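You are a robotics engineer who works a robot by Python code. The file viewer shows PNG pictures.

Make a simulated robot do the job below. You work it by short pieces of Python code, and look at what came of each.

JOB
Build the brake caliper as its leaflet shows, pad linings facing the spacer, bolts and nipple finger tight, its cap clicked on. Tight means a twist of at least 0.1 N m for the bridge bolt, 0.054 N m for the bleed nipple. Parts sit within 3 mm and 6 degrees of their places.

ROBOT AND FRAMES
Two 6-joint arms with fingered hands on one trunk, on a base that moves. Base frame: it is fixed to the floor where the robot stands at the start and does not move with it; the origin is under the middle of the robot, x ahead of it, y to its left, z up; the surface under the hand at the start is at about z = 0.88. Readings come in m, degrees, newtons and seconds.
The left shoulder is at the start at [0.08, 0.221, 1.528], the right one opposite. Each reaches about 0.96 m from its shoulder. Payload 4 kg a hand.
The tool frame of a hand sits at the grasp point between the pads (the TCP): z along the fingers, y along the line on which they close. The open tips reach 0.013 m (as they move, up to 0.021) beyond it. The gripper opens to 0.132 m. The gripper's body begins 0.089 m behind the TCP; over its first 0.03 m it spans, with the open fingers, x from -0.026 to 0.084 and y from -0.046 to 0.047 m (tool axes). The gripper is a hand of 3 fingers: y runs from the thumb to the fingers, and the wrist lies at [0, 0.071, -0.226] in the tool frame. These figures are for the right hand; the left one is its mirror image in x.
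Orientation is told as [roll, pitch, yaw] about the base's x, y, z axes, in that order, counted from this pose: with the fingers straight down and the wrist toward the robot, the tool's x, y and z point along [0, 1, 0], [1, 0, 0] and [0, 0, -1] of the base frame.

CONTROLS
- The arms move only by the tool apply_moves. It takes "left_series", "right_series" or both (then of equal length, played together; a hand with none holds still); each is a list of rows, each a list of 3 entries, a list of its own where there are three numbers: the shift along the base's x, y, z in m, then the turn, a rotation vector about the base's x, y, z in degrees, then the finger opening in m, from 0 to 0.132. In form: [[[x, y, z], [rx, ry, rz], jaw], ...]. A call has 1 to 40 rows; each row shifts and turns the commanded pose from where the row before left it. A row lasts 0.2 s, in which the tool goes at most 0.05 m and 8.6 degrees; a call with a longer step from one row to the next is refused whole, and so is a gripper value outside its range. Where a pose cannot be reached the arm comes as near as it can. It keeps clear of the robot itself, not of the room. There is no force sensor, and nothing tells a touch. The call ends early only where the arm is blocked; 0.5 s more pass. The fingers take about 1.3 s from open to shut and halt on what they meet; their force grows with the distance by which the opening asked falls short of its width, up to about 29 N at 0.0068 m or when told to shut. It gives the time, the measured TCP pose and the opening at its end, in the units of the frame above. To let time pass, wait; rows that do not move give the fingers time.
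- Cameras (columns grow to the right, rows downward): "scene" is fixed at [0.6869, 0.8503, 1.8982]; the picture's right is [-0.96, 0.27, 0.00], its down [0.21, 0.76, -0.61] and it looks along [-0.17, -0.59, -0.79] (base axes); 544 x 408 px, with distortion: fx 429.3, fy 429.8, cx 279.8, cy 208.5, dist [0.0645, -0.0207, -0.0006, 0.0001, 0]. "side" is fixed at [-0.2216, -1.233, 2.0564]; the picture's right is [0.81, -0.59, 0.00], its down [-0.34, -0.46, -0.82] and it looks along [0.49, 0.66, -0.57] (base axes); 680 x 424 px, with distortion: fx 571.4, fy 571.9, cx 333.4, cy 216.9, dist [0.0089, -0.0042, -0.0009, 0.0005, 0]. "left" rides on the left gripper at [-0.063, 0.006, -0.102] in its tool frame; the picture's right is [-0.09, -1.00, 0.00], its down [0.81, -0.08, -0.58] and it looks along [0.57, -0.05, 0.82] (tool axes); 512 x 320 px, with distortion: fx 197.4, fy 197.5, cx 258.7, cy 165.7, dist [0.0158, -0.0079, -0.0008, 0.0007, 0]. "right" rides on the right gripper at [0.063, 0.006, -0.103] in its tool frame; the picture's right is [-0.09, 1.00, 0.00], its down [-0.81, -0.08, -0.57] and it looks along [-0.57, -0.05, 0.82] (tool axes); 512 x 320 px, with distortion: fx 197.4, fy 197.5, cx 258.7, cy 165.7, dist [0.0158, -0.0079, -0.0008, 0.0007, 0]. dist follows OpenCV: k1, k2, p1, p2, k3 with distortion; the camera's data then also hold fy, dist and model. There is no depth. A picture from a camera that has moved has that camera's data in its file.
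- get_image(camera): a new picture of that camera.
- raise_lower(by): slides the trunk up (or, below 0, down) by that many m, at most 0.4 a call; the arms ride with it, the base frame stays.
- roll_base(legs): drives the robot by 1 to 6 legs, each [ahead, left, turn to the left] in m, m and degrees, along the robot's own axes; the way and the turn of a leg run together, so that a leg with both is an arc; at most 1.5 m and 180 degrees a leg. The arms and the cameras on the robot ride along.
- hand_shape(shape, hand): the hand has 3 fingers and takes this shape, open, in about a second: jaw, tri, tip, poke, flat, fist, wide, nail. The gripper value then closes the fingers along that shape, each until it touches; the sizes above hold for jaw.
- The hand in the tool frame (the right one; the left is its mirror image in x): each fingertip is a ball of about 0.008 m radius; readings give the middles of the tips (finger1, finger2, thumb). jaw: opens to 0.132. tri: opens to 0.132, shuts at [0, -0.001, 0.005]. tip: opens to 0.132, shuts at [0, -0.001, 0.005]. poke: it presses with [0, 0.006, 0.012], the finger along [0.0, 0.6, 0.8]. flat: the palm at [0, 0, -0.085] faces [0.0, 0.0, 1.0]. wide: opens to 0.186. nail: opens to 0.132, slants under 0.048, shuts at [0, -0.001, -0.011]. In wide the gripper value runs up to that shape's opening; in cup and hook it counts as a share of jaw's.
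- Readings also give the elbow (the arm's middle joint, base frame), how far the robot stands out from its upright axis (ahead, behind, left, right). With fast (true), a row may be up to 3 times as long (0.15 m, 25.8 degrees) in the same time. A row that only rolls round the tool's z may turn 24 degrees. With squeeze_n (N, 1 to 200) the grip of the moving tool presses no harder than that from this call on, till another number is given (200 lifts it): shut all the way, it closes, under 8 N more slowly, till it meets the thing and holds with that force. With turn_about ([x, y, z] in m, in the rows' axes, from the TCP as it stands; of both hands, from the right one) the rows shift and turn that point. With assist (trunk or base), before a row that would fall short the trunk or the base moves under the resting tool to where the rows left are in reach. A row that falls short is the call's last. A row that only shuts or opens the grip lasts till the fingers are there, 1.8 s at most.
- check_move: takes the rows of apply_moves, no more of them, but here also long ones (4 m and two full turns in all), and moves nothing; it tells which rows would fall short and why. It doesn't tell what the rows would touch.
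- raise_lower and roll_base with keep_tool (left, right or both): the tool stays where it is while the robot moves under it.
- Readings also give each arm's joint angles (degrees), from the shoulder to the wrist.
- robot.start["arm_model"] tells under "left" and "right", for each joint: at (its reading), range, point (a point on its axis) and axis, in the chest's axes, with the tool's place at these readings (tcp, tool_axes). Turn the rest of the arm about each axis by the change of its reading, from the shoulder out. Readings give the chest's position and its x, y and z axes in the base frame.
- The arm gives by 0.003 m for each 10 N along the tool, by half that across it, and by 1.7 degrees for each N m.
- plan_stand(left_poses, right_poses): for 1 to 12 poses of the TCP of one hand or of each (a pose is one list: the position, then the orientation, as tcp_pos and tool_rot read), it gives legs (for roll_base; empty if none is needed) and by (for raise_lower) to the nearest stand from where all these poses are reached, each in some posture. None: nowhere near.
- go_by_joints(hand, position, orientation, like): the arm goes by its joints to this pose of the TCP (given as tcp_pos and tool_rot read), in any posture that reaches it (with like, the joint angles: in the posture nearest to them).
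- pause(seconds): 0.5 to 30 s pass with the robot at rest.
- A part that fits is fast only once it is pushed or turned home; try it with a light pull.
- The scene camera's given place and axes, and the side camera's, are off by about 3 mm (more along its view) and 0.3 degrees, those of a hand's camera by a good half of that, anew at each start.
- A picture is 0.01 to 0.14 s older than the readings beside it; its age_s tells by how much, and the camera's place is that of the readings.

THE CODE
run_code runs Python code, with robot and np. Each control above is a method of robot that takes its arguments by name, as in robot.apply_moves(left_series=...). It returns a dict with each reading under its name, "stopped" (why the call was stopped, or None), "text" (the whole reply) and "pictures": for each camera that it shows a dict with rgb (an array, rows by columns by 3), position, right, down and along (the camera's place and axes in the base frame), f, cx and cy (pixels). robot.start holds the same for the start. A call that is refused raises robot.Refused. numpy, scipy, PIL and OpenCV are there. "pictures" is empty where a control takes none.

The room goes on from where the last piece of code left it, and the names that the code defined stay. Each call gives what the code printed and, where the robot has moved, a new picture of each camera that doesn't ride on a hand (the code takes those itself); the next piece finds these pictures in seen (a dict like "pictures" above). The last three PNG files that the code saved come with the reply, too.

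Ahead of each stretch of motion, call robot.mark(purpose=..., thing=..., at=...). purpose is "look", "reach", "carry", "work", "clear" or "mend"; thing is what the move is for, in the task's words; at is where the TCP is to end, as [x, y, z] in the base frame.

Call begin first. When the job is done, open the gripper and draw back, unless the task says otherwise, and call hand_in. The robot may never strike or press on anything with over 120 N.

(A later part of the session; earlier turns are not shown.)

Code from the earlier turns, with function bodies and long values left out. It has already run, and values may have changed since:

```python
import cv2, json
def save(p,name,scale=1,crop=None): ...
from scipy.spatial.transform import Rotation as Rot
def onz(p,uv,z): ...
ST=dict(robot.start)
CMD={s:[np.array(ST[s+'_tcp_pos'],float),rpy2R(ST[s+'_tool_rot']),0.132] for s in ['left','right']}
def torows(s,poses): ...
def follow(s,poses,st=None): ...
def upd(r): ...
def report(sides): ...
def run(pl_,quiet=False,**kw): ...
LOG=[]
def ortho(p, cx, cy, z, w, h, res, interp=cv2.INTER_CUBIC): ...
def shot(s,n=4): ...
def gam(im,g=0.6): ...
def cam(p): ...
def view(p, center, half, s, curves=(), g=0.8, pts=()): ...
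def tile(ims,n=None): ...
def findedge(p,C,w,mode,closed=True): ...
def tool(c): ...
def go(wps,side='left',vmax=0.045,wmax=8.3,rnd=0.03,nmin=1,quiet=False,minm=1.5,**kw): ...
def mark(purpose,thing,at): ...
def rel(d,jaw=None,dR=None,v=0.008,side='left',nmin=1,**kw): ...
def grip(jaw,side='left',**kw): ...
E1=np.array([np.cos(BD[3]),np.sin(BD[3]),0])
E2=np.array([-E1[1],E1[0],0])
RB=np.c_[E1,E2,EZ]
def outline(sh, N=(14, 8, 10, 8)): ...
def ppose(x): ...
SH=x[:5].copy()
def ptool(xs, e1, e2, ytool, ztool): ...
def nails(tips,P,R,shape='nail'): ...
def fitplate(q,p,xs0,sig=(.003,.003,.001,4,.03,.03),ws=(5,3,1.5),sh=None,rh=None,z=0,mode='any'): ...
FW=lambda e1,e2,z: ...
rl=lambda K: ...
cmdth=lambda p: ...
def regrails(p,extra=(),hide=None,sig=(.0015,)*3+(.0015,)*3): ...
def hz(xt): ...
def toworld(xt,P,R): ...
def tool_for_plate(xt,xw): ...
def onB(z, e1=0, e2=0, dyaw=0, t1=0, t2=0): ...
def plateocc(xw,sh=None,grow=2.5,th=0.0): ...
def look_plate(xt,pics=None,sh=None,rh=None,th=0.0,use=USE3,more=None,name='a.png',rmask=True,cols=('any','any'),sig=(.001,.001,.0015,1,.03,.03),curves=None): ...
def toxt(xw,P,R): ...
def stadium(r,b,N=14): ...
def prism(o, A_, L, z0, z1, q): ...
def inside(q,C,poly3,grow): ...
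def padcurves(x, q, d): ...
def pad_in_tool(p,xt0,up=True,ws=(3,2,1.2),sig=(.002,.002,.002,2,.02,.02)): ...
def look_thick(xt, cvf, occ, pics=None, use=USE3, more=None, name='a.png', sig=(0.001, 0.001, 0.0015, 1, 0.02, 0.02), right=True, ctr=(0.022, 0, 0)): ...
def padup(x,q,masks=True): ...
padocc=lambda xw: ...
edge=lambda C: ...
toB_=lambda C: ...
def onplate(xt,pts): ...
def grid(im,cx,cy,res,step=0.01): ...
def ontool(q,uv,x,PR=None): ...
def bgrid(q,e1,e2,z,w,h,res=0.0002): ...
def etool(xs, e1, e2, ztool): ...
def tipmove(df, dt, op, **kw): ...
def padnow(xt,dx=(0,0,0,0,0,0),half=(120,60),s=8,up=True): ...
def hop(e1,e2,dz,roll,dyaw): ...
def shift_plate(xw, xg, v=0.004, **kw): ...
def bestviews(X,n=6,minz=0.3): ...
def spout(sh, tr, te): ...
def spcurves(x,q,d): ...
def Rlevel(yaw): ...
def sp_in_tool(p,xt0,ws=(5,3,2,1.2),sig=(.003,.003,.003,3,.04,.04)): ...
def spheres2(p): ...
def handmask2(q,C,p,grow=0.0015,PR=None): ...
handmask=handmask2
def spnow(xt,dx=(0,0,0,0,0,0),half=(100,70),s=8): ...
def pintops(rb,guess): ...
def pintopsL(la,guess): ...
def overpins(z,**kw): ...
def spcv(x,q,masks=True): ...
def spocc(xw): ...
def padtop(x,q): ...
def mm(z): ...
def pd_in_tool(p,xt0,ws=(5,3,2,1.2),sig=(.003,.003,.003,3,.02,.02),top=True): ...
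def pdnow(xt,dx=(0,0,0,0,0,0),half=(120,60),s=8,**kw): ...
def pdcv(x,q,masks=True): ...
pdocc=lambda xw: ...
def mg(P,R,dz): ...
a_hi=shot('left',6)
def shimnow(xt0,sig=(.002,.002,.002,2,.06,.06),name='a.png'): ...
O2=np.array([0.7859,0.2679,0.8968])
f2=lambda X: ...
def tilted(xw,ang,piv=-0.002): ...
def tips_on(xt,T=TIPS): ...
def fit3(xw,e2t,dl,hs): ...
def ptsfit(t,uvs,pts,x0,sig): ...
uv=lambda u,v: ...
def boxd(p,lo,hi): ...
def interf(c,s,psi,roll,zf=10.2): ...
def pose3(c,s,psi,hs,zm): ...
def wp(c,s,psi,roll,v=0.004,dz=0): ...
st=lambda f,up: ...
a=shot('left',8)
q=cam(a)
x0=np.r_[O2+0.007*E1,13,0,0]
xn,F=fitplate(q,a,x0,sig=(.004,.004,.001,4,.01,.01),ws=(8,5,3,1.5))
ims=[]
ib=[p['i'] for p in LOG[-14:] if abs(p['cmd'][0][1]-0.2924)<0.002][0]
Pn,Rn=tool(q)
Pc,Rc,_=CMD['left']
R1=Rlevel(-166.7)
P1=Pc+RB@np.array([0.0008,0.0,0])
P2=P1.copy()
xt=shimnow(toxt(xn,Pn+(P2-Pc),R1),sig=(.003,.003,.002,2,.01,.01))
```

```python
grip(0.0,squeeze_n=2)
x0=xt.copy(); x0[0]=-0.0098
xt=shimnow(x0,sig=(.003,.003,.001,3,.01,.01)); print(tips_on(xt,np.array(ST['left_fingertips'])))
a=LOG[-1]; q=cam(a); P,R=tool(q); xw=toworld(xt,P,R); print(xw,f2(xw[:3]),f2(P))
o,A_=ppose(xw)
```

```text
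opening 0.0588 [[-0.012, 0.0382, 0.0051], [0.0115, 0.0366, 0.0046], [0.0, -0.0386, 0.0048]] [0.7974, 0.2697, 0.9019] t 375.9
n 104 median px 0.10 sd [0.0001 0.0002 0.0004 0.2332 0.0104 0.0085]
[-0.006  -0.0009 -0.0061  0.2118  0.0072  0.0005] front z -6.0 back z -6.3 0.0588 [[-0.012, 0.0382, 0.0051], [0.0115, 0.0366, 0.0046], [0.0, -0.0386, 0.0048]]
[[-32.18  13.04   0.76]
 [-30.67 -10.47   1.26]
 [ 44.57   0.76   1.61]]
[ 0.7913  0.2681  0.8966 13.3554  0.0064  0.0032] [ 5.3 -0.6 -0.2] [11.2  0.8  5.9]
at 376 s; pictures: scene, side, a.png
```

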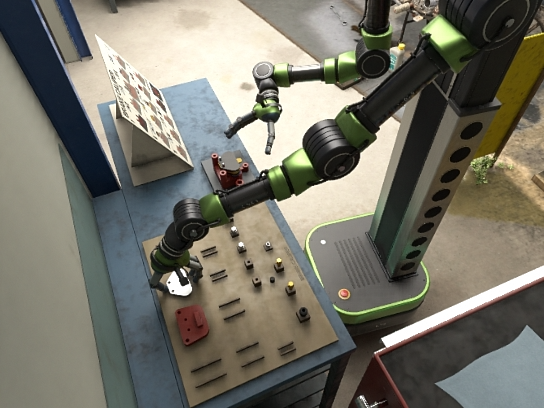

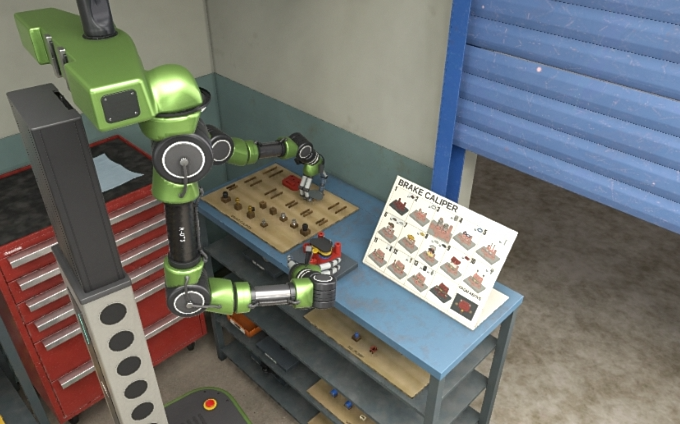

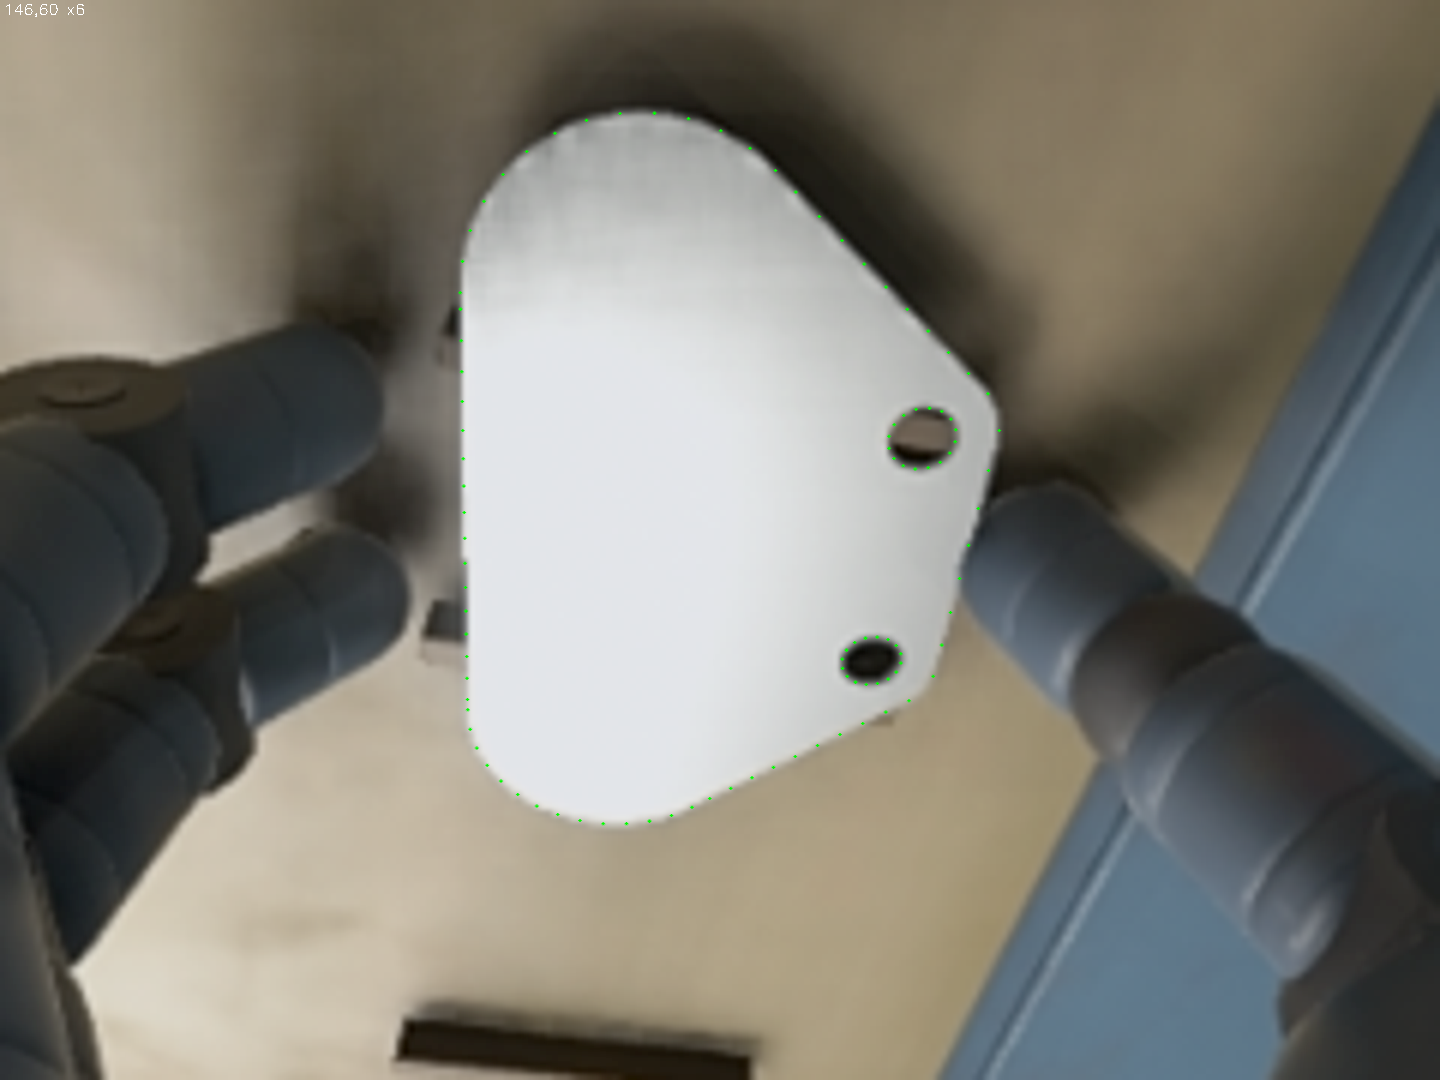

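```python
Pc,Rc,_=CMD['left']
run({'left':[[Pc,Rc,0.0]]*3},squeeze_n=3)
x0=xt.copy(); x0[0]=-0.0098
xt=shimnow(x0,sig=(.003,.003,.001,3,.01,.01)); print(tips_on(xt,np.array(ST['left_fingertips'])))
a=LOG[-1]; q=cam(a); P,R=tool(q); xw=toworld(xt,P,R); print(xw,f2(xw[:3]),f2(P))
```

```text
left pos [0.7971 0.2698 0.9019] rot [0.0, -0.1, -166.8] err mm [-0.5  1.4  1.9] deg [-0.   0.1 -0.1] open 0.0493 q [3.2, 38.5, 0.0, 38.6, -10.4, -37.9, -164.1] t 376.9
n 88 median px 0.12 sd [0.0001 0.0002 0.0004 0.2551 0.0107 0.0088]
[-0.0099 -0.0011 -0.006   0.0958  0.008   0.0001] front z -5.9 back z -6.3 0.0493 [[-0.0118, 0.0326, 0.0052], [0.0122, 0.0327, 0.005], [0.0, -0.0329, 0.0039]]
[[-22.68  12.97   0.61]
 [-22.82 -11.03   0.81]
 [ 42.79   1.06   2.43]]
[ 0.7872  0.267   0.8966 13.2077  0.0086  0.0031] [ 1.2 -1.1 -0.2] [11.   0.9  5.8]
at 377 s; pictures: scene, side, a.png
```

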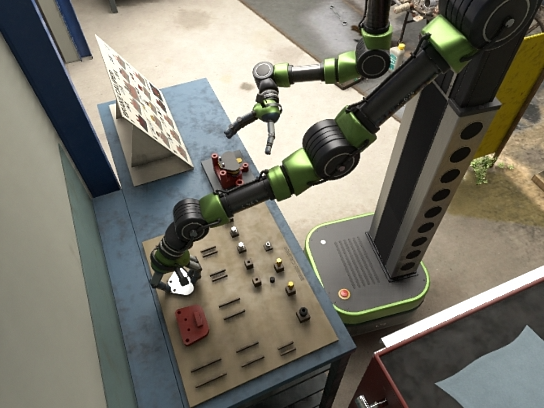

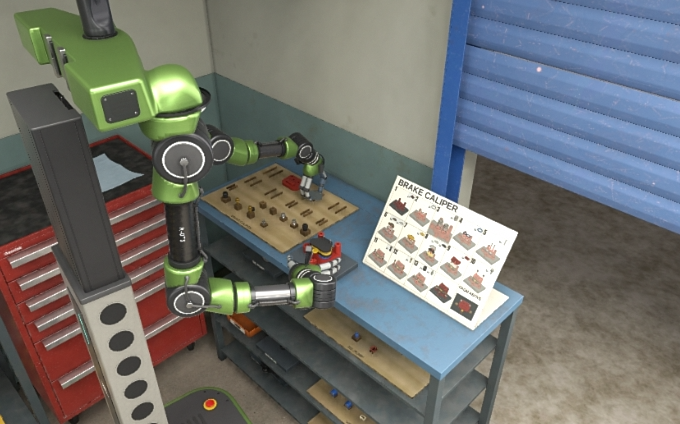

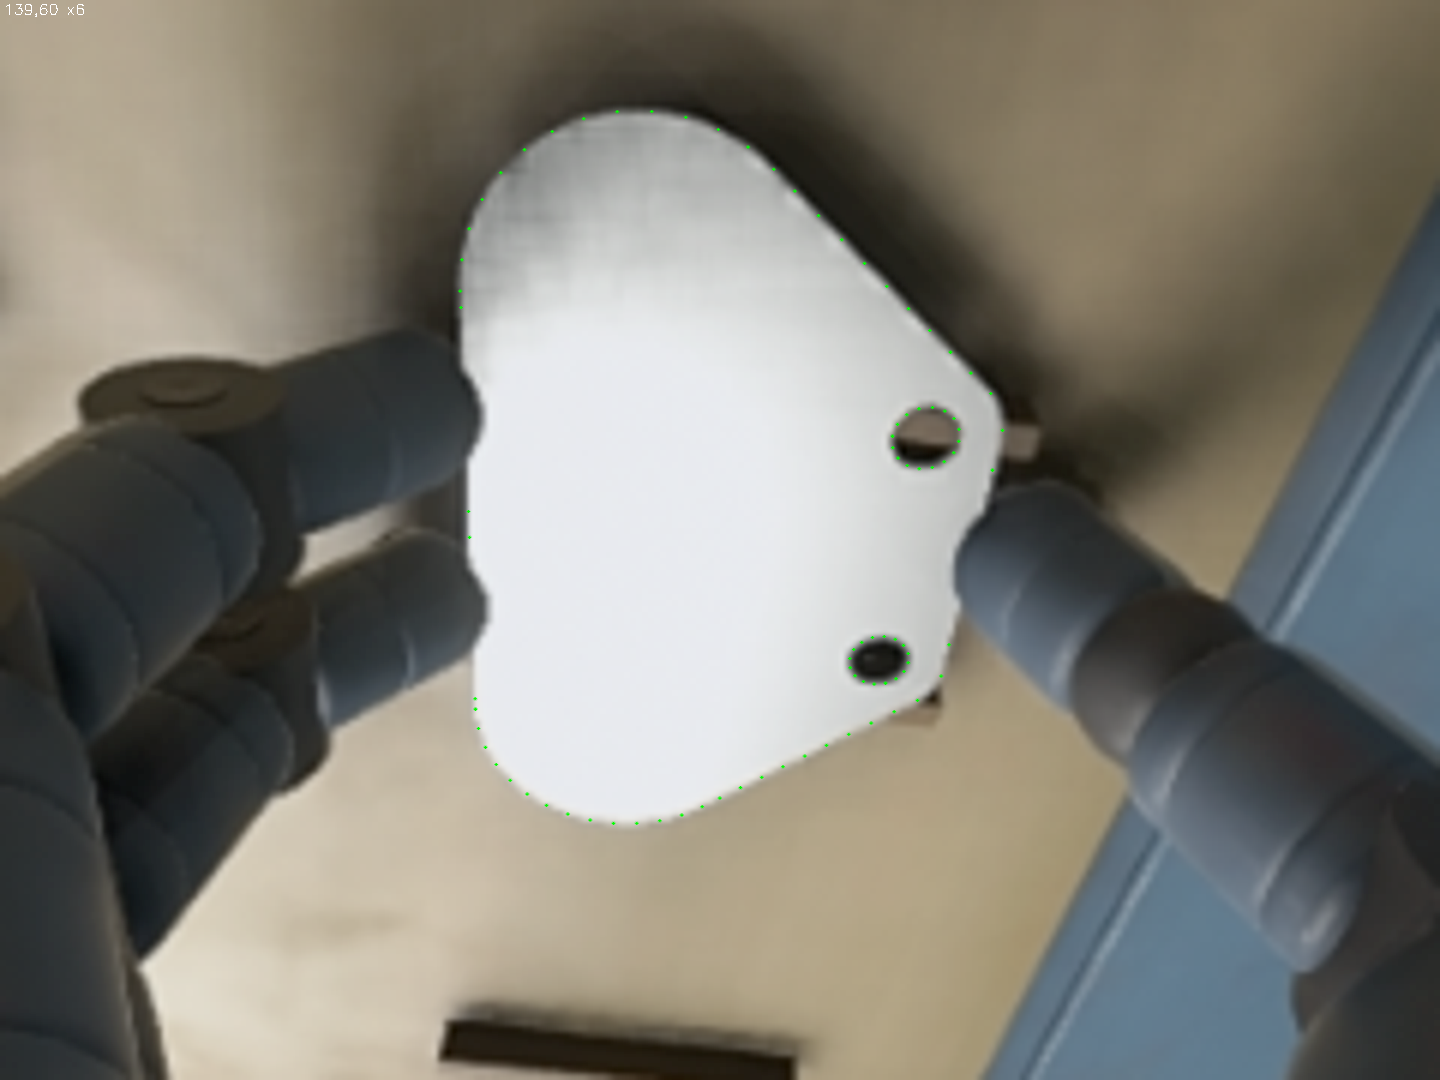

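```python
Pc,Rc,_=CMD['left']; D=RB@np.array([-0.0033,0.0545,0])
rv=Rot.from_matrix(Rot.from_rotvec([3.85,0,0],degrees=True).as_matrix()@Rot.from_euler('z',1.7,degrees=True).as_matrix()).as_rotvec()
st=lambda f,g,up,j: [Pc+D*f+[0,0,up*1e-3],Rot.from_rotvec(rv*g).as_matrix()@Rc,j]
rows=[st(0.035,0.3,8,0.0),st(0.53,0.9,10.5,0.0),st(0.97,1,9.5,0.0),st(1,1,7.5,0.0),st(1,1,7.2,0.066),st(1,1,7.2,0.066)]
w,Q=follow('left',rows); print(w,[q_.round() for q_ in Q]); tx=robot.check_move(left_series=torows('left',rows))['text']; print(tx)
if w>1 and 'every row is in reach' in tx:
    run({'left':rows},squeeze_n=2)
    a=shot('left',8); q=cam(a); P,R=tool(q)
    xg=np.r_[(O2+RB@[-0.002,0.0535,0])[:2],0.8992,14.9,0,-0.067]
    xt=shimnow(toxt(xg,P,R),sig=(.004,.004,.002,4,.03,.03)); xw=toworld(xt,P,R); print(xw,f2(xw[:3]),f2(P),tips_on(xt))
```

```text
6.106045378425421 [array([   3.,   39.,    0.,   38.,  -13.,  -38., -162.]), array([   5.,   37.,    0.,   41.,  -15.,  -39., -163.]), array([   7.,   37.,    0.,   42.,  -13.,  -39., -166.]), array([   7.,   37.,    0.,   41.,  -13.,  -39., -166.]), array([   7.,   37.,    0.,   41.,  -13.,  -38., -166.]), array([   7.,   37.,    0.,   41.,  -13.,  -38., -166.])]
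every row is in reach
left fingertips at the last pose, as now bent (base frame): [[0.75, 0.327, 0.904], [0.757, 0.303, 0.903], [0.817, 0.332, 0.906]]
left pos [0.7859 0.3238 0.9086] rot [-3.6, 0.7, -164.7] err mm [-0.5  2.   1.4] deg [-0.2  0.3  0.3] open 0.065 q [6.9, 35.7, 0.0, 44.3, -12.7, -40.3, -166.1] t 378.7
n 21 median px 0.14 sd [0.0002 0.0006 0.0012 0.5706 0.0454 0.0373]
[-0.0091 -0.0031 -0.0084 -1.1956  0.0101  0.0466] front z -8.3 back z -8.8 0.065 [[-0.012, 0.0413, 0.0047], [0.0118, 0.0406, 0.0051], [0.0006, -0.0416, 0.004]]
[ 0.7762  0.3196  0.8992 14.0456  0.0009 -0.0163] [-2.1 52.6  2.4] [ 6.5 56.2 11.2] [[-24.28  14.43   3.79]
 [-23.78  -9.54   2.67]
 [ 41.95   3.74   4.89]]
at 379 s; pictures: scene, side, a.png
```

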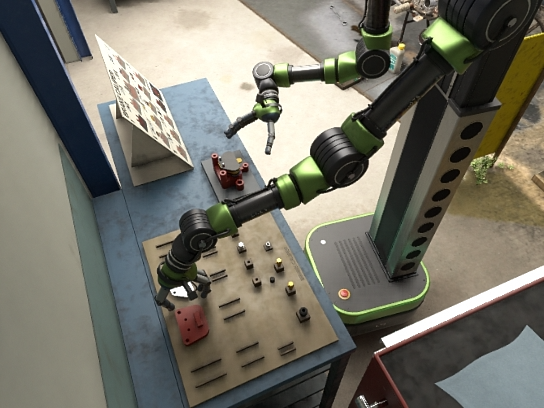

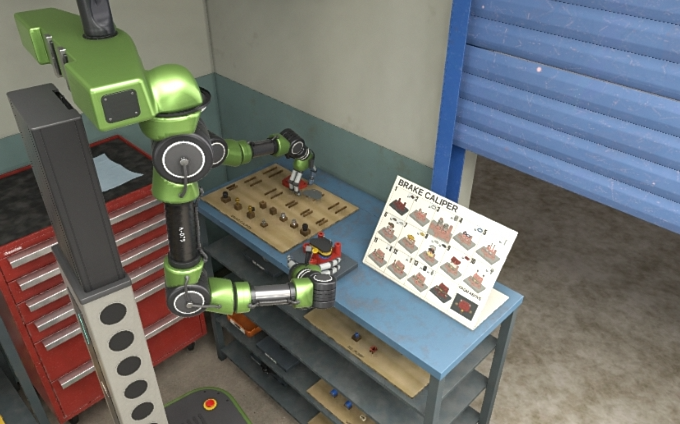

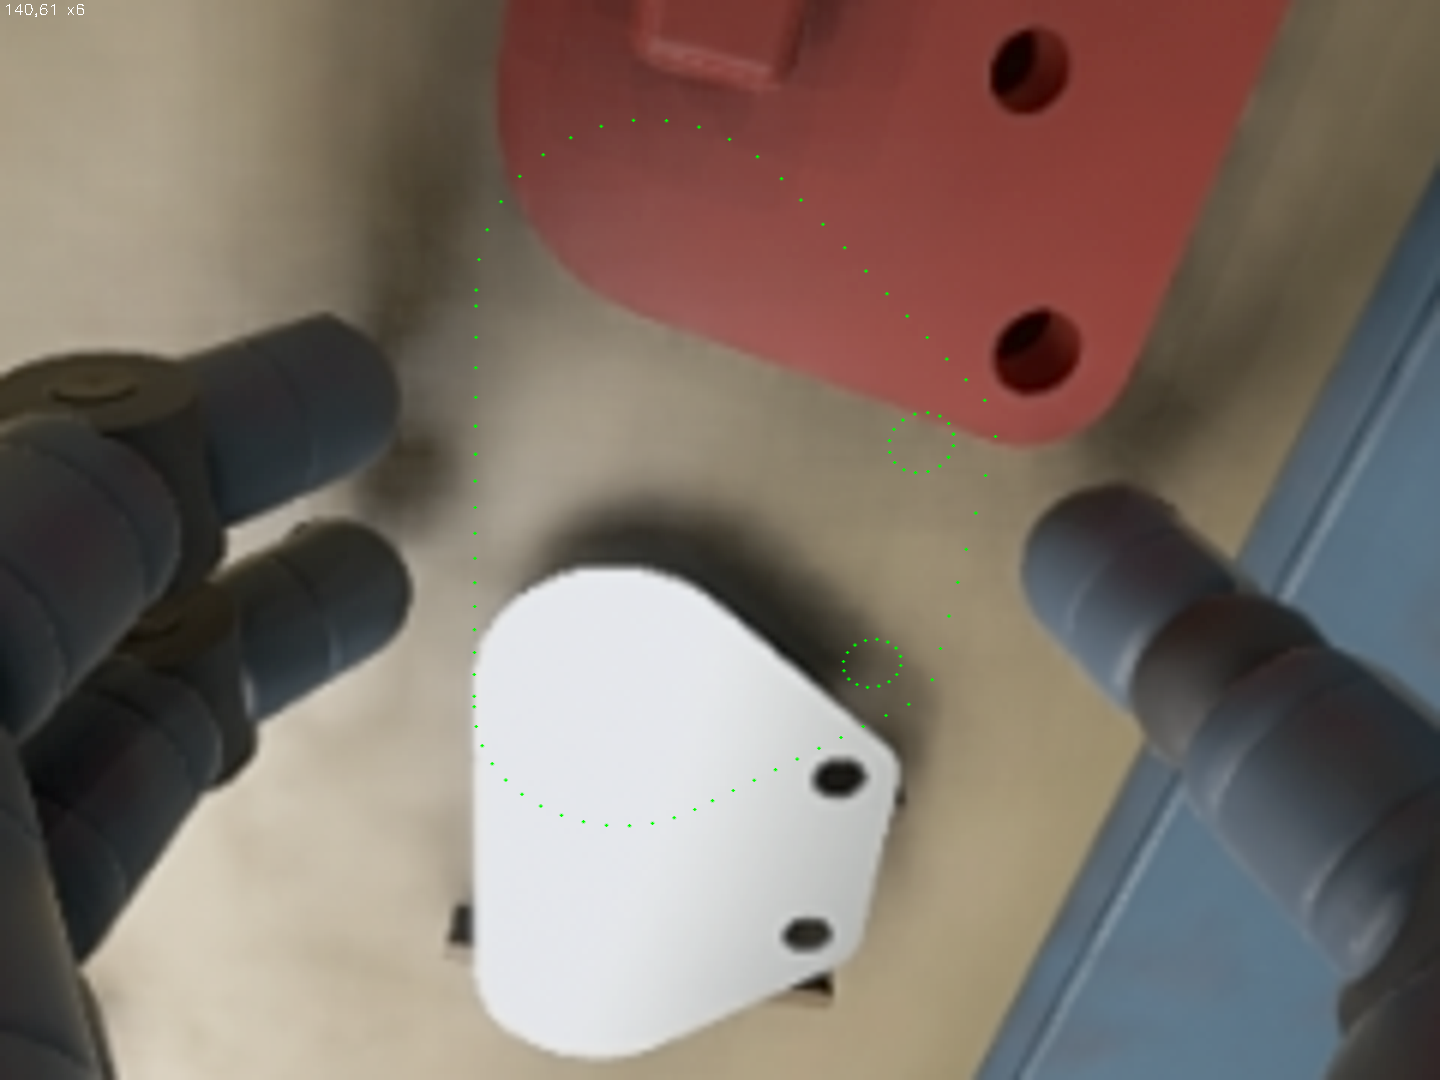

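```python
x0=np.r_[O2+0.004*E1+0.002*E2,13,0,0]
xn,F=fitplate(q,a,x0,sig=(.004,.004,.0006,4,.005,.005),ws=(8,5,3,1.5)); print(xn,f2(xn[:3]))
# mat's far edge and rails, in a picture that also fixes the shim
for i in (a['i'],a['i']-1,a['i']-3):
    p=LOG[i]; c_=cam(p); L=np.array([O2+RB@[0.074,e,0] for e in np.linspace(-0.06,0.06,25)]); L[:,2]=0.8876
    mk=handmask(c_,L,p,grow=0.003); e=findedge(c_,L,5,'any',False); X=onz(c_,e[0][mk&(e[2]>3)],0.8876); B_=np.array([f2(v) for v in X]); print(i,len(B_),np.polyfit(B_[:,1],B_[:,0],1).round(3),np.median(B_[:,0]))
save(tile([view(q,xn[:3]+[0.03,0.01,0],(120,110),5,[F],g=0.8),gam(ortho(q,0.81,0.29,0.8876,0.18,0.18,0.00025),0.8)]),'a.png')
print('com',(lambda o_:(cv2.moments((o_[:,:2]*1e3).astype(np.float32))))(outline(SH)) ['m10']/cv2.moments((outline(SH)[:,:2]*1e3).astype(np.float32))['m00'])
for s in np.arange(4,19.1,1.5):
    cs=np.arange(5,45,0.25); I=np.array([interf(c,s,3.7,0,zf=10.2).max() for c in cs]); ok=cs[I<=max(0,I.min())+0.15]; print(s,'c',ok.min(),ok.max(),'min interf',I.min().round(2))
```

```text
n 104 median px 0.07 sd [0.0001 0.0003 0.0005 0.3067 0.0098 0.0059]
[ 0.7876  0.2732  0.8965 14.4951  0.0041 -0.0009] [ 2.5  5.  -0.3]
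278 12 [-0.166 68.334] 71.2
277 14 [ 0.005 71.953] 72.0
275 17 [ 0.006 72.084] 72.3
com 6.977953771009144
4.0 c 9.75 11.75 min interf -0.54
5.5 c 11.75 12.0 min interf 0.18
7.0 c 12.5 12.75 min interf 0.75
8.5 c 13.0 13.0 min interf 1.09
10.0 c 13.25 13.5 min interf 1.21
11.5 c 13.75 14.0 min interf 0.97
13.0 c 14.5 14.5 min interf 0.4
14.5 c 14.75 16.0 min interf -0.3
16.0 c 14.75 44.75 min interf -1.17
17.5 c 14.5 44.75 min interf -2.28
19.0 c 14.0 44.75 min interf -1.49
at 379 s; pictures: none, as the robot has not moved
```

```python
Pn,Rn=tool(q); Pc,Rc,_=CMD['left']
R1=Rlevel(-165.6); T1=O2+RB@np.array([0.0116,0.0030,0]); P1=Pc+(T1-Pn); P1[2]=0.9072; P2=P1.copy(); P2[2]=0.9003
Pe=O2+RB@np.array([0.039,-0.0175,0.005]); print(mg(Pe,R1,0),mg(Pe,R1,-0.03),P2)
mark('mend','second shim',Pe)
go([(P1+(Pc-P1)*0.25,R1,0.068,0.025),(P1+(Pc-P1)*0.04+[0,0,-0.002],R1,0.068,0.012),(P2,R1,0.068,0.005)],rnd=0.004)
xt=shimnow(toxt(xn,T1+[0,0,0.0058],R1),sig=(.003,.003,.001,2,.01,.01)); print(tips_on(xt))
a=LOG[-1]; q=cam(a); P,R=tool(q); xw=toworld(xt,P,R); print(xw,f2(xw[:3]),f2(P))
```

```text
None (np.float64(13.4), [2, 48, 0, 25, -14, -35, -159]) [0.7991 0.2699 0.9003]
left pos [0.7991 0.2704 0.9018] rot [0.1, -0.2, -165.3] err mm [-0.   0.5  1.5] deg [-0.1  0.2  0.3] open 0.0671 q [3.2, 39.2, 0.0, 37.2, -12.0, -37.6, -161.6] t 380.1
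n 104 median px 0.09 sd [0.0001 0.0001 0.0004 0.2407 0.0104 0.0082]
[-0.0095  0.004  -0.0056 -0.0889  0.0021 -0.0021] front z -5.5 back z -5.6 0.0671 [[-0.012, 0.0413, 0.0047], [0.0123, 0.0417, 0.0049], [0.0002, -0.0421, 0.0039]]
[[-23.52   7.93   0.39]
 [-23.48 -16.07   0.44]
 [ 42.5   -3.96   1.55]]
[ 0.7898  0.2728  0.8972 14.5122  0.0034 -0.0012] [4.5 4.3 0.4] [14.4  1.3  5.9]
at 380 s; pictures: scene, side, a.png
```

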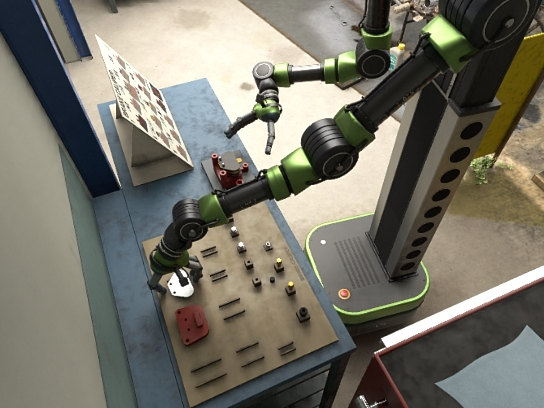

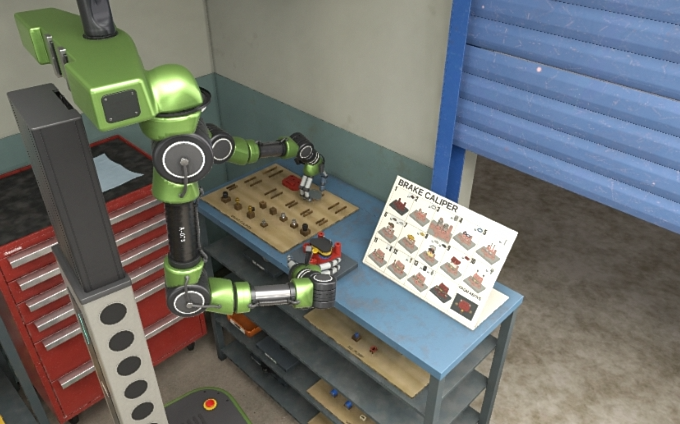

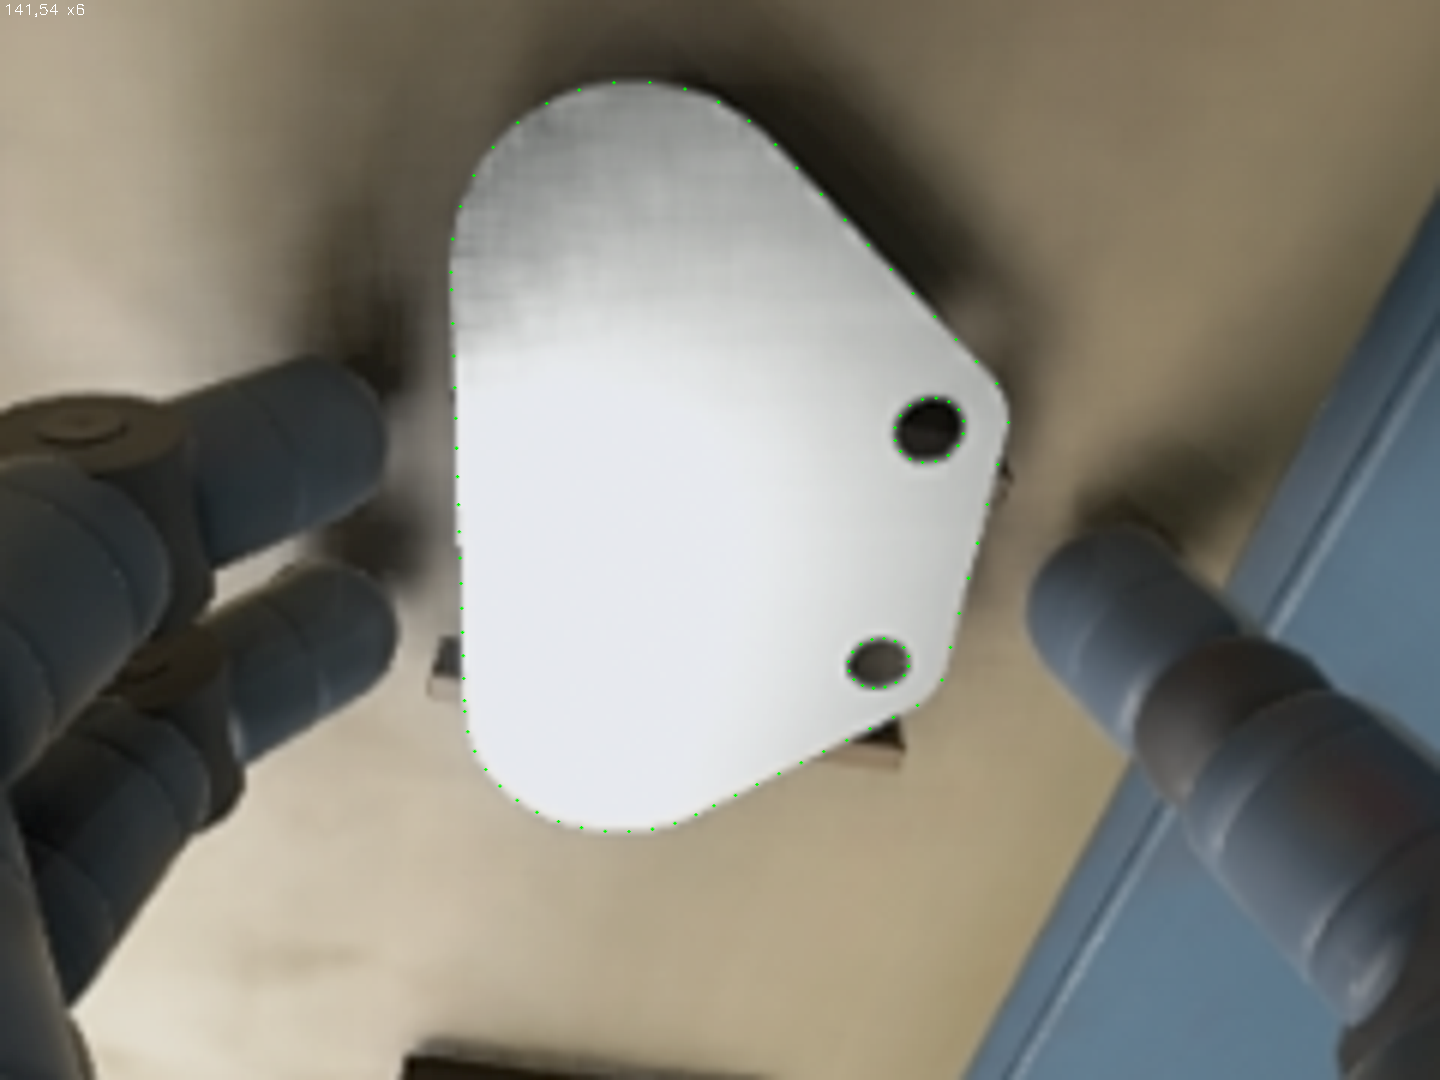

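```python
def rel_to_rails(q,xw,pts,x0,y0,s):
    ref=dict(Bf_far=(-15.2,-19.3),Bf_near=(-15.2,-22.7),Bb_far=(41,-19.3),Bb_near=(41,-22.7),Ab_far=(41,17.5),Ab_near=(41,13.8),Af_far=(-15.2,17.5),Af_near=(-15.2,13.8)); d=[]
    for k,uv in pts.items():
        X=onz(q,np.array([[x0+(uv[0]+.5)/s-.5,y0+(uv[1]+.5)/s-.5]]),xw[2]-0.0011)[0]; d.append(f2(X)[:2]-ref[k]); print(k,d[-1].round(1))
    d=np.mean(d,0); print('shim',f2(xw[:3])[:2]-d,'tool',f2(tool(q)[0])[:2]-d); return d
d_=rel_to_rails(q,xw,dict(Bf_far=(429,680),Bf_near=(427,697),Bb_far=(904,750),Bb_near=(899,770),Ab_far=(1010,478)),141,54,6)
r=robot.raise_lower(by=-0.05,keep_tool='both'); upd(r); print(r['stopped'],ST['chest position']); report(['left'])
xt=shimnow(xt,sig=(.003,.003,.001,2,.01,.01)); print(tips_on(xt))
```

```text
Bf_far [ 0.8 -0.4]
Bf_near [0.7 0.5]
Bb_far [0.7 0.6]
Bb_near [1.  0.9]
Ab_far [0.8 0.1]
shim [3.7  3.96] tool [13.6   0.96]
None [0.0631, 0.0005, 1.4642]
left pos [0.7982 0.271  0.9023] rot [0.1, -0.2, -165.4] err mm [-0.9  1.1  2. ] deg [-0.1  0.2  0.2] open 0.0671 q [3.1, 35.7, 0.0, 51.9, -9.8, -48.6, -164.6] t 381.6
n 104 median px 0.11 sd [0.0001 0.0001 0.0004 0.2394 0.0107 0.0082]
[-0.0089  0.0045 -0.0058 -0.0526  0.0016 -0.001 ] front z -5.7 back z -5.8 0.0671 [[-0.012, 0.0413, 0.0047], [0.0123, 0.0417, 0.0049], [0.0002, -0.0421, 0.0039]]
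[[-24.1    7.44   0.61]
 [-24.08 -16.56   0.64]
 [ 41.91  -4.5    1.73]]
at 382 s; pictures: scene, side, a.png
```

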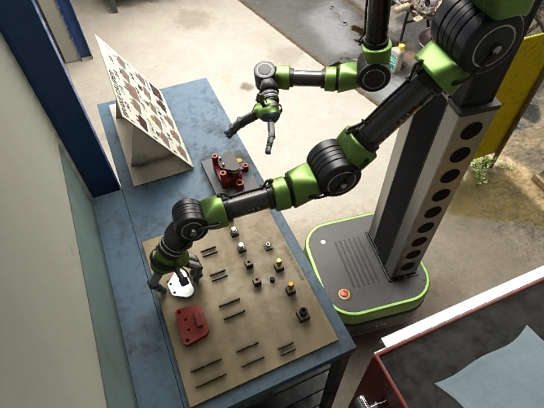

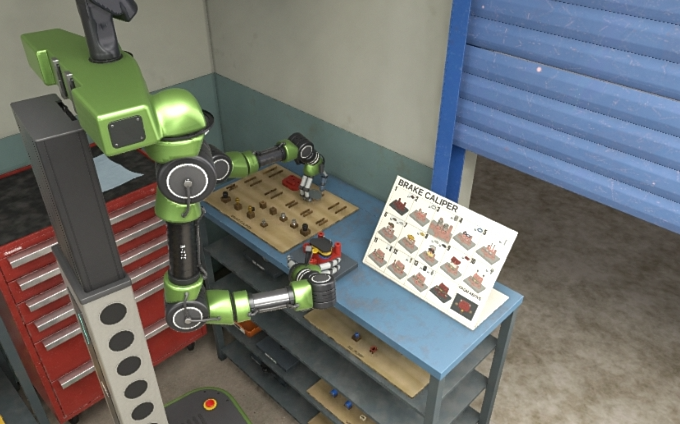

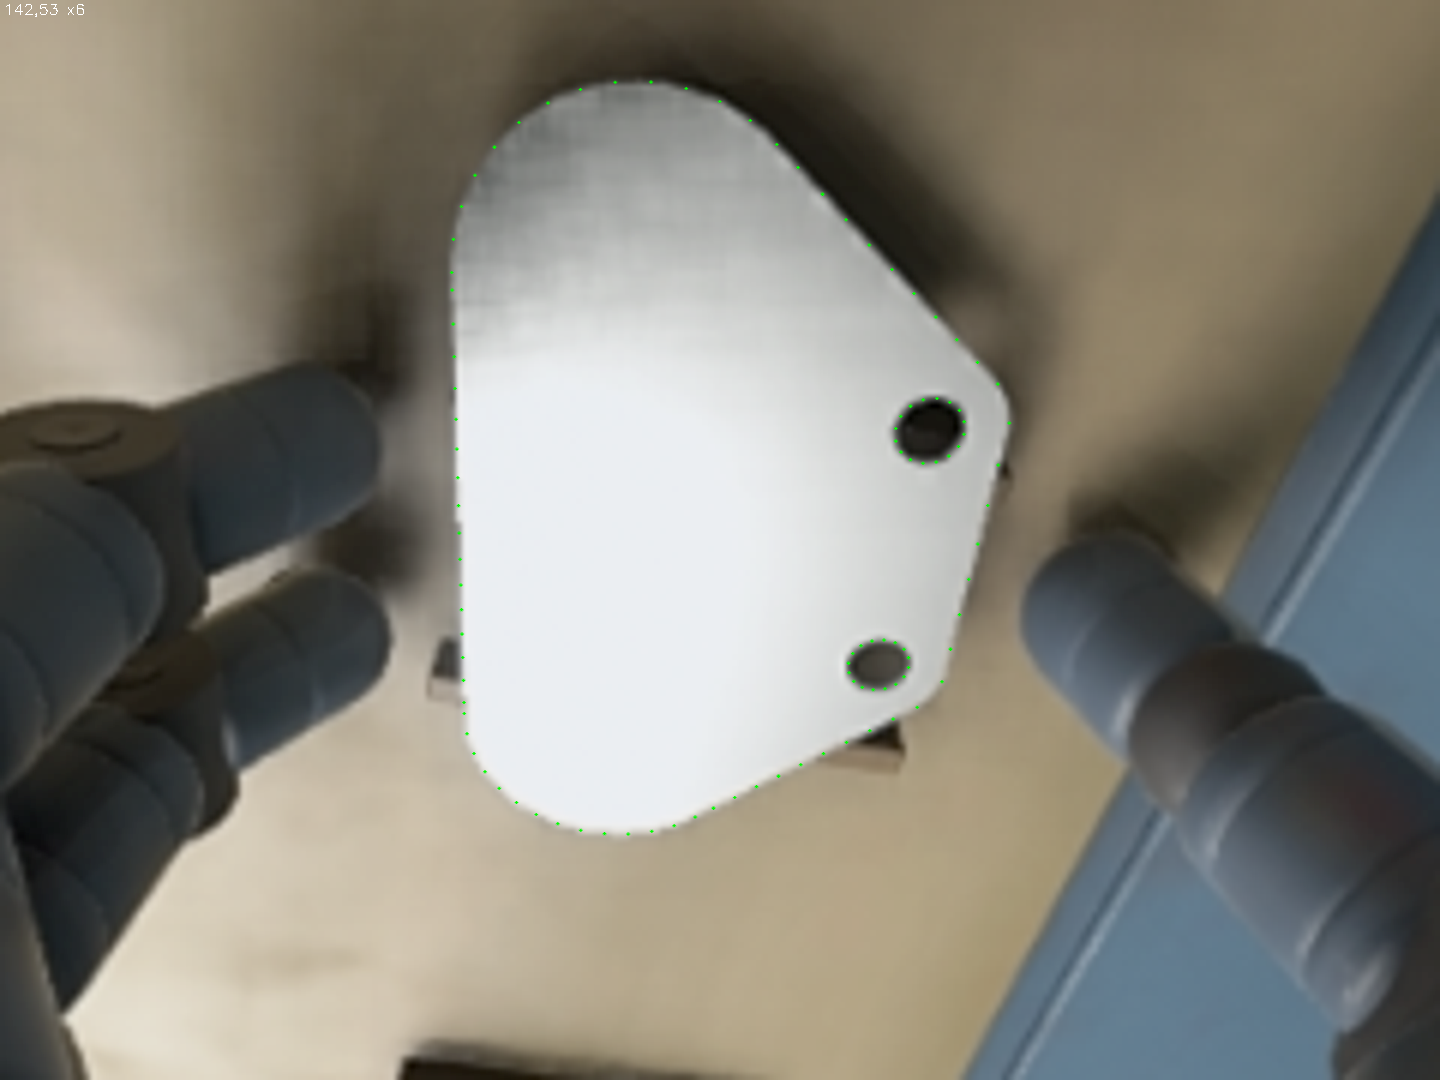

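```python
rel(-0.0042*E1+[0,0,0.0003],v=0.004)
grip(0.0,squeeze_n=3)
Pc,Rc,_=CMD['left']; PcB=Pc.copy()
ow=lambda c,s,v=0.004,dz=0:(PcB+RB@np.array([c-8.8,s-0.5,dz])*1e-3,Rc,0.0,v)
if ST['left_opening']>0.052: run({'left':[[Pc,Rc,0.0]]*2})
go([ow(8.8,-15.0),ow(16,-16.0),ow(21,-17.5)],rnd=0.001)
x0=xt.copy(); x0[0]=-0.0098
xt=shimnow(x0,sig=(.003,.003,.001,3,.01,.01)); print(tips_on(xt,np.array(ST['left_fingertips'])))
a=LOG[-1]; q=cam(a); P,R=tool(q); xw=toworld(xt,P,R); print(xw,f2(xw[:3]),f2(P))
```

```text
left pos [0.7953 0.2717 0.9016] rot [0.1, -0.1, -165.3] err mm [0.3 2.4 1. ] deg [-0.1  0.1  0.3] open 0.0671 q [3.2, 34.7, 0.0, 53.5, -9.6, -49.2, -164.8] t 382.4
opening 0.0496 [[-0.0114, 0.0327, 0.005], [0.0116, 0.0335, 0.0047], [0.0003, -0.0342, 0.0045]] [0.7952, 0.2717, 0.9015] t 383.7
left pos [0.8089 0.256  0.9022] rot [0.1, -0.2, -165.3] err mm [-0.8  2.7  1.6] deg [-0.1  0.2  0.3] open 0.0492 q [1.5, 38.3, 0.0, 47.4, -11.4, -47.0, -162.0] t 385.9
n 89 median px 0.11 sd [0.0001 0.0001 0.0004 0.2553 0.011  0.0087]
[-0.0102  0.0037 -0.0061 -0.2869  0.0032 -0.0016] front z -6.1 back z -6.3 0.0492 [[-0.0114, 0.0327, 0.005], [0.0116, 0.0335, 0.0047], [-0.0001, -0.0334, 0.0043]]
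[[-22.57   7.63   1.06]
 [-23.26 -15.37   1.39]
 [ 43.58  -3.33   1.99]]
[ 0.7981  0.2547  0.897  14.361   0.008   0.0002] [ 10.2 -14.8   0.2] [ 20.7 -17.3   6.3]
at 386 s; pictures: scene, side, a.png
```

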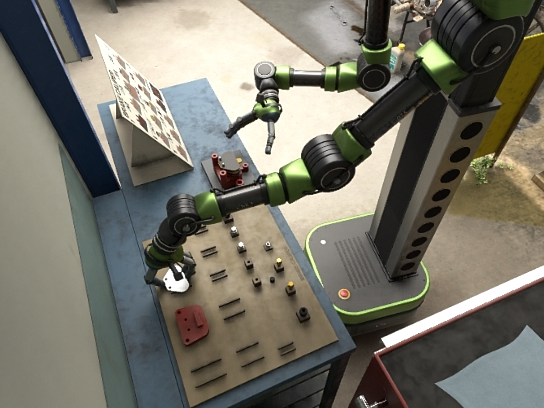

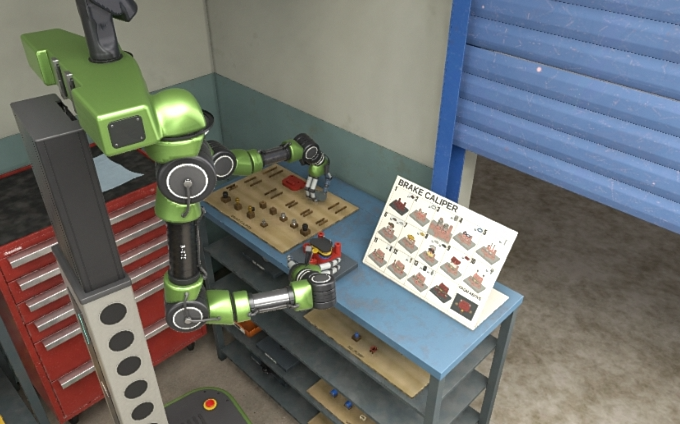

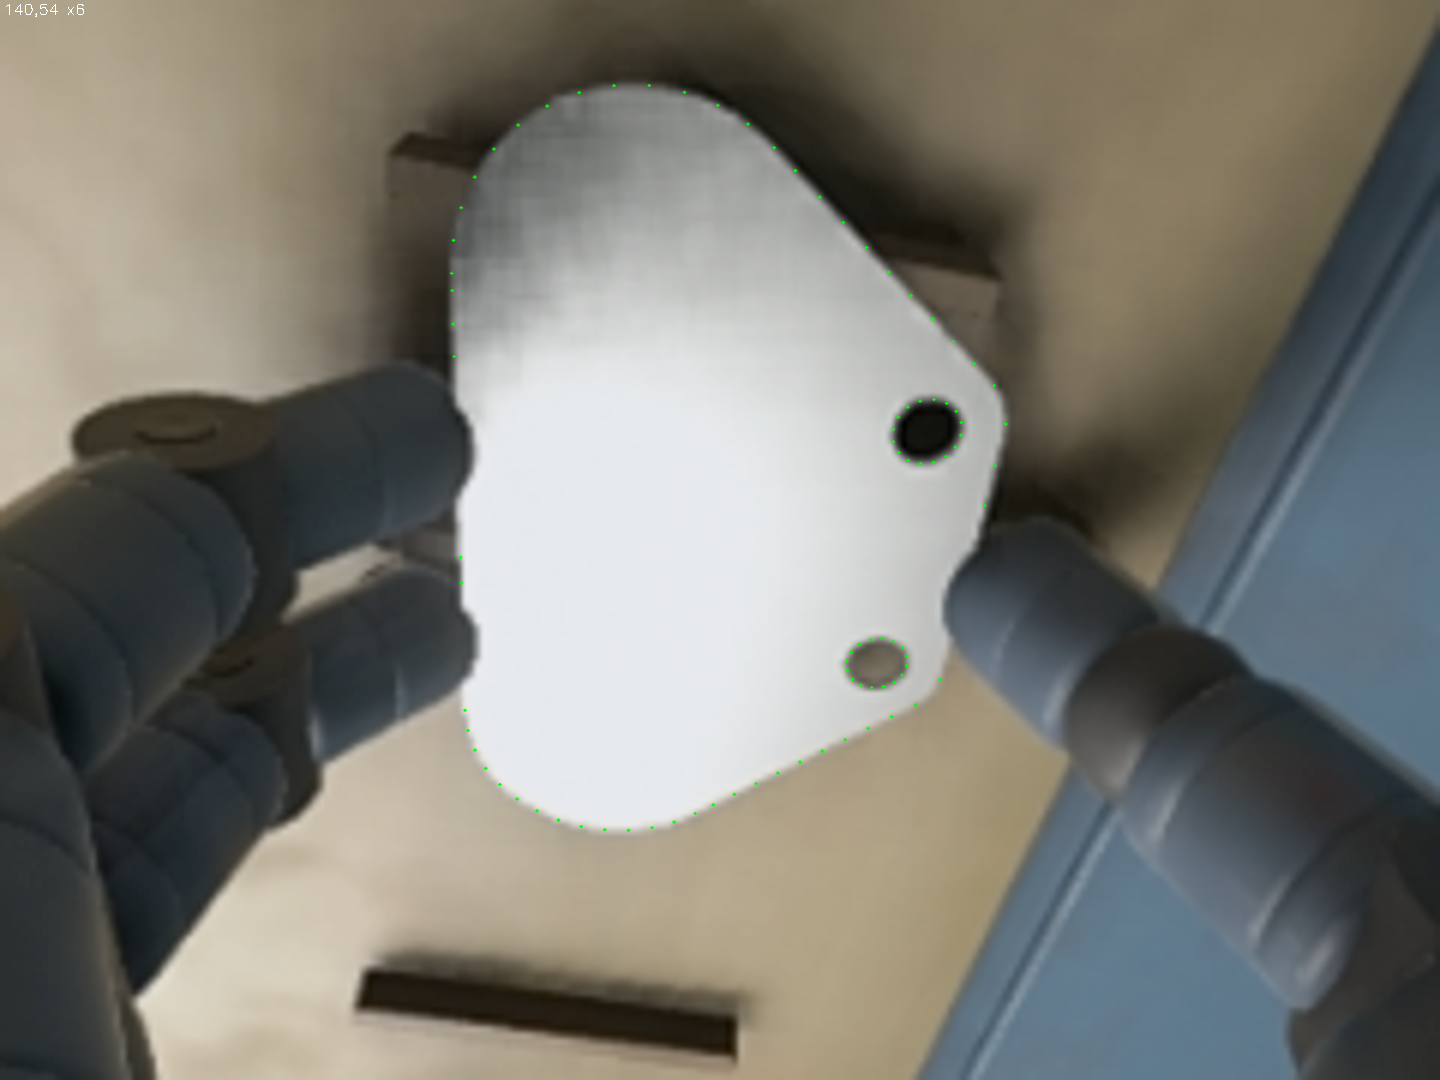

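```python
d_=rel_to_rails(q,xw,dict(Af_far=(388,157),Af_near=(387,196),Ab_far=(1000,280),Ab_near=(997,321)),140,54,6)
so=f2(xw[:3])[:2]-d_; to=f2(P)[:2]-d_
dd=np.array([29.0-so[0],-17.5-to[1],0]); print(dd)
rel(RB@dd*1e-3,v=0.005)
xt=shimnow(xt,sig=(.003,.003,.001,3,.02,.02)); print(tips_on(xt,np.array(ST['left_fingertips'])))
a=LOG[-1]; q=cam(a); P,R=tool(q); xw=toworld(xt,P,R); print(xw,f2(xw[:3]),f2(P))
```

```text
Af_far [-0.8 -0.7]
Af_near [-0.7 -0.3]
Ab_far [-1.1 -0.1]
Ab_near [-0.1  0. ]
shim [ 10.875 -14.525] tool [ 21.375 -17.025]
[18.125 -0.475  0.   ]
left pos [0.8263 0.2559 0.9021] rot [0.0, -0.2, -165.3] err mm [-1.4  0.4  1.5] deg [-0.1  0.2  0.3] open 0.0497 q [1.6, 43.0, 0.0, 38.8, -12.1, -43.2, -161.0] t 387.3
n 90 median px 0.08 sd [0.0001 0.0002 0.0005 0.2479 0.0129 0.0097]
[-0.0094  0.0036 -0.0059 -0.3795  0.0253 -0.0039] front z -5.4 back z -6.8 0.0497 [[-0.0114, 0.0327, 0.005], [0.0116, 0.0335, 0.0047], [-0.0007, -0.034, 0.0038]]
[[-23.32   7.66   0.25]
 [-23.98 -15.35   0.62]
 [ 43.4   -2.59   3.18]]
[ 0.8173  0.258   0.8982 14.1754  0.0274  0.0026] [ 29.6 -14.3   1.4] [ 39.4 -16.9   7.3]
at 387 s; pictures: scene, side, a.png
```

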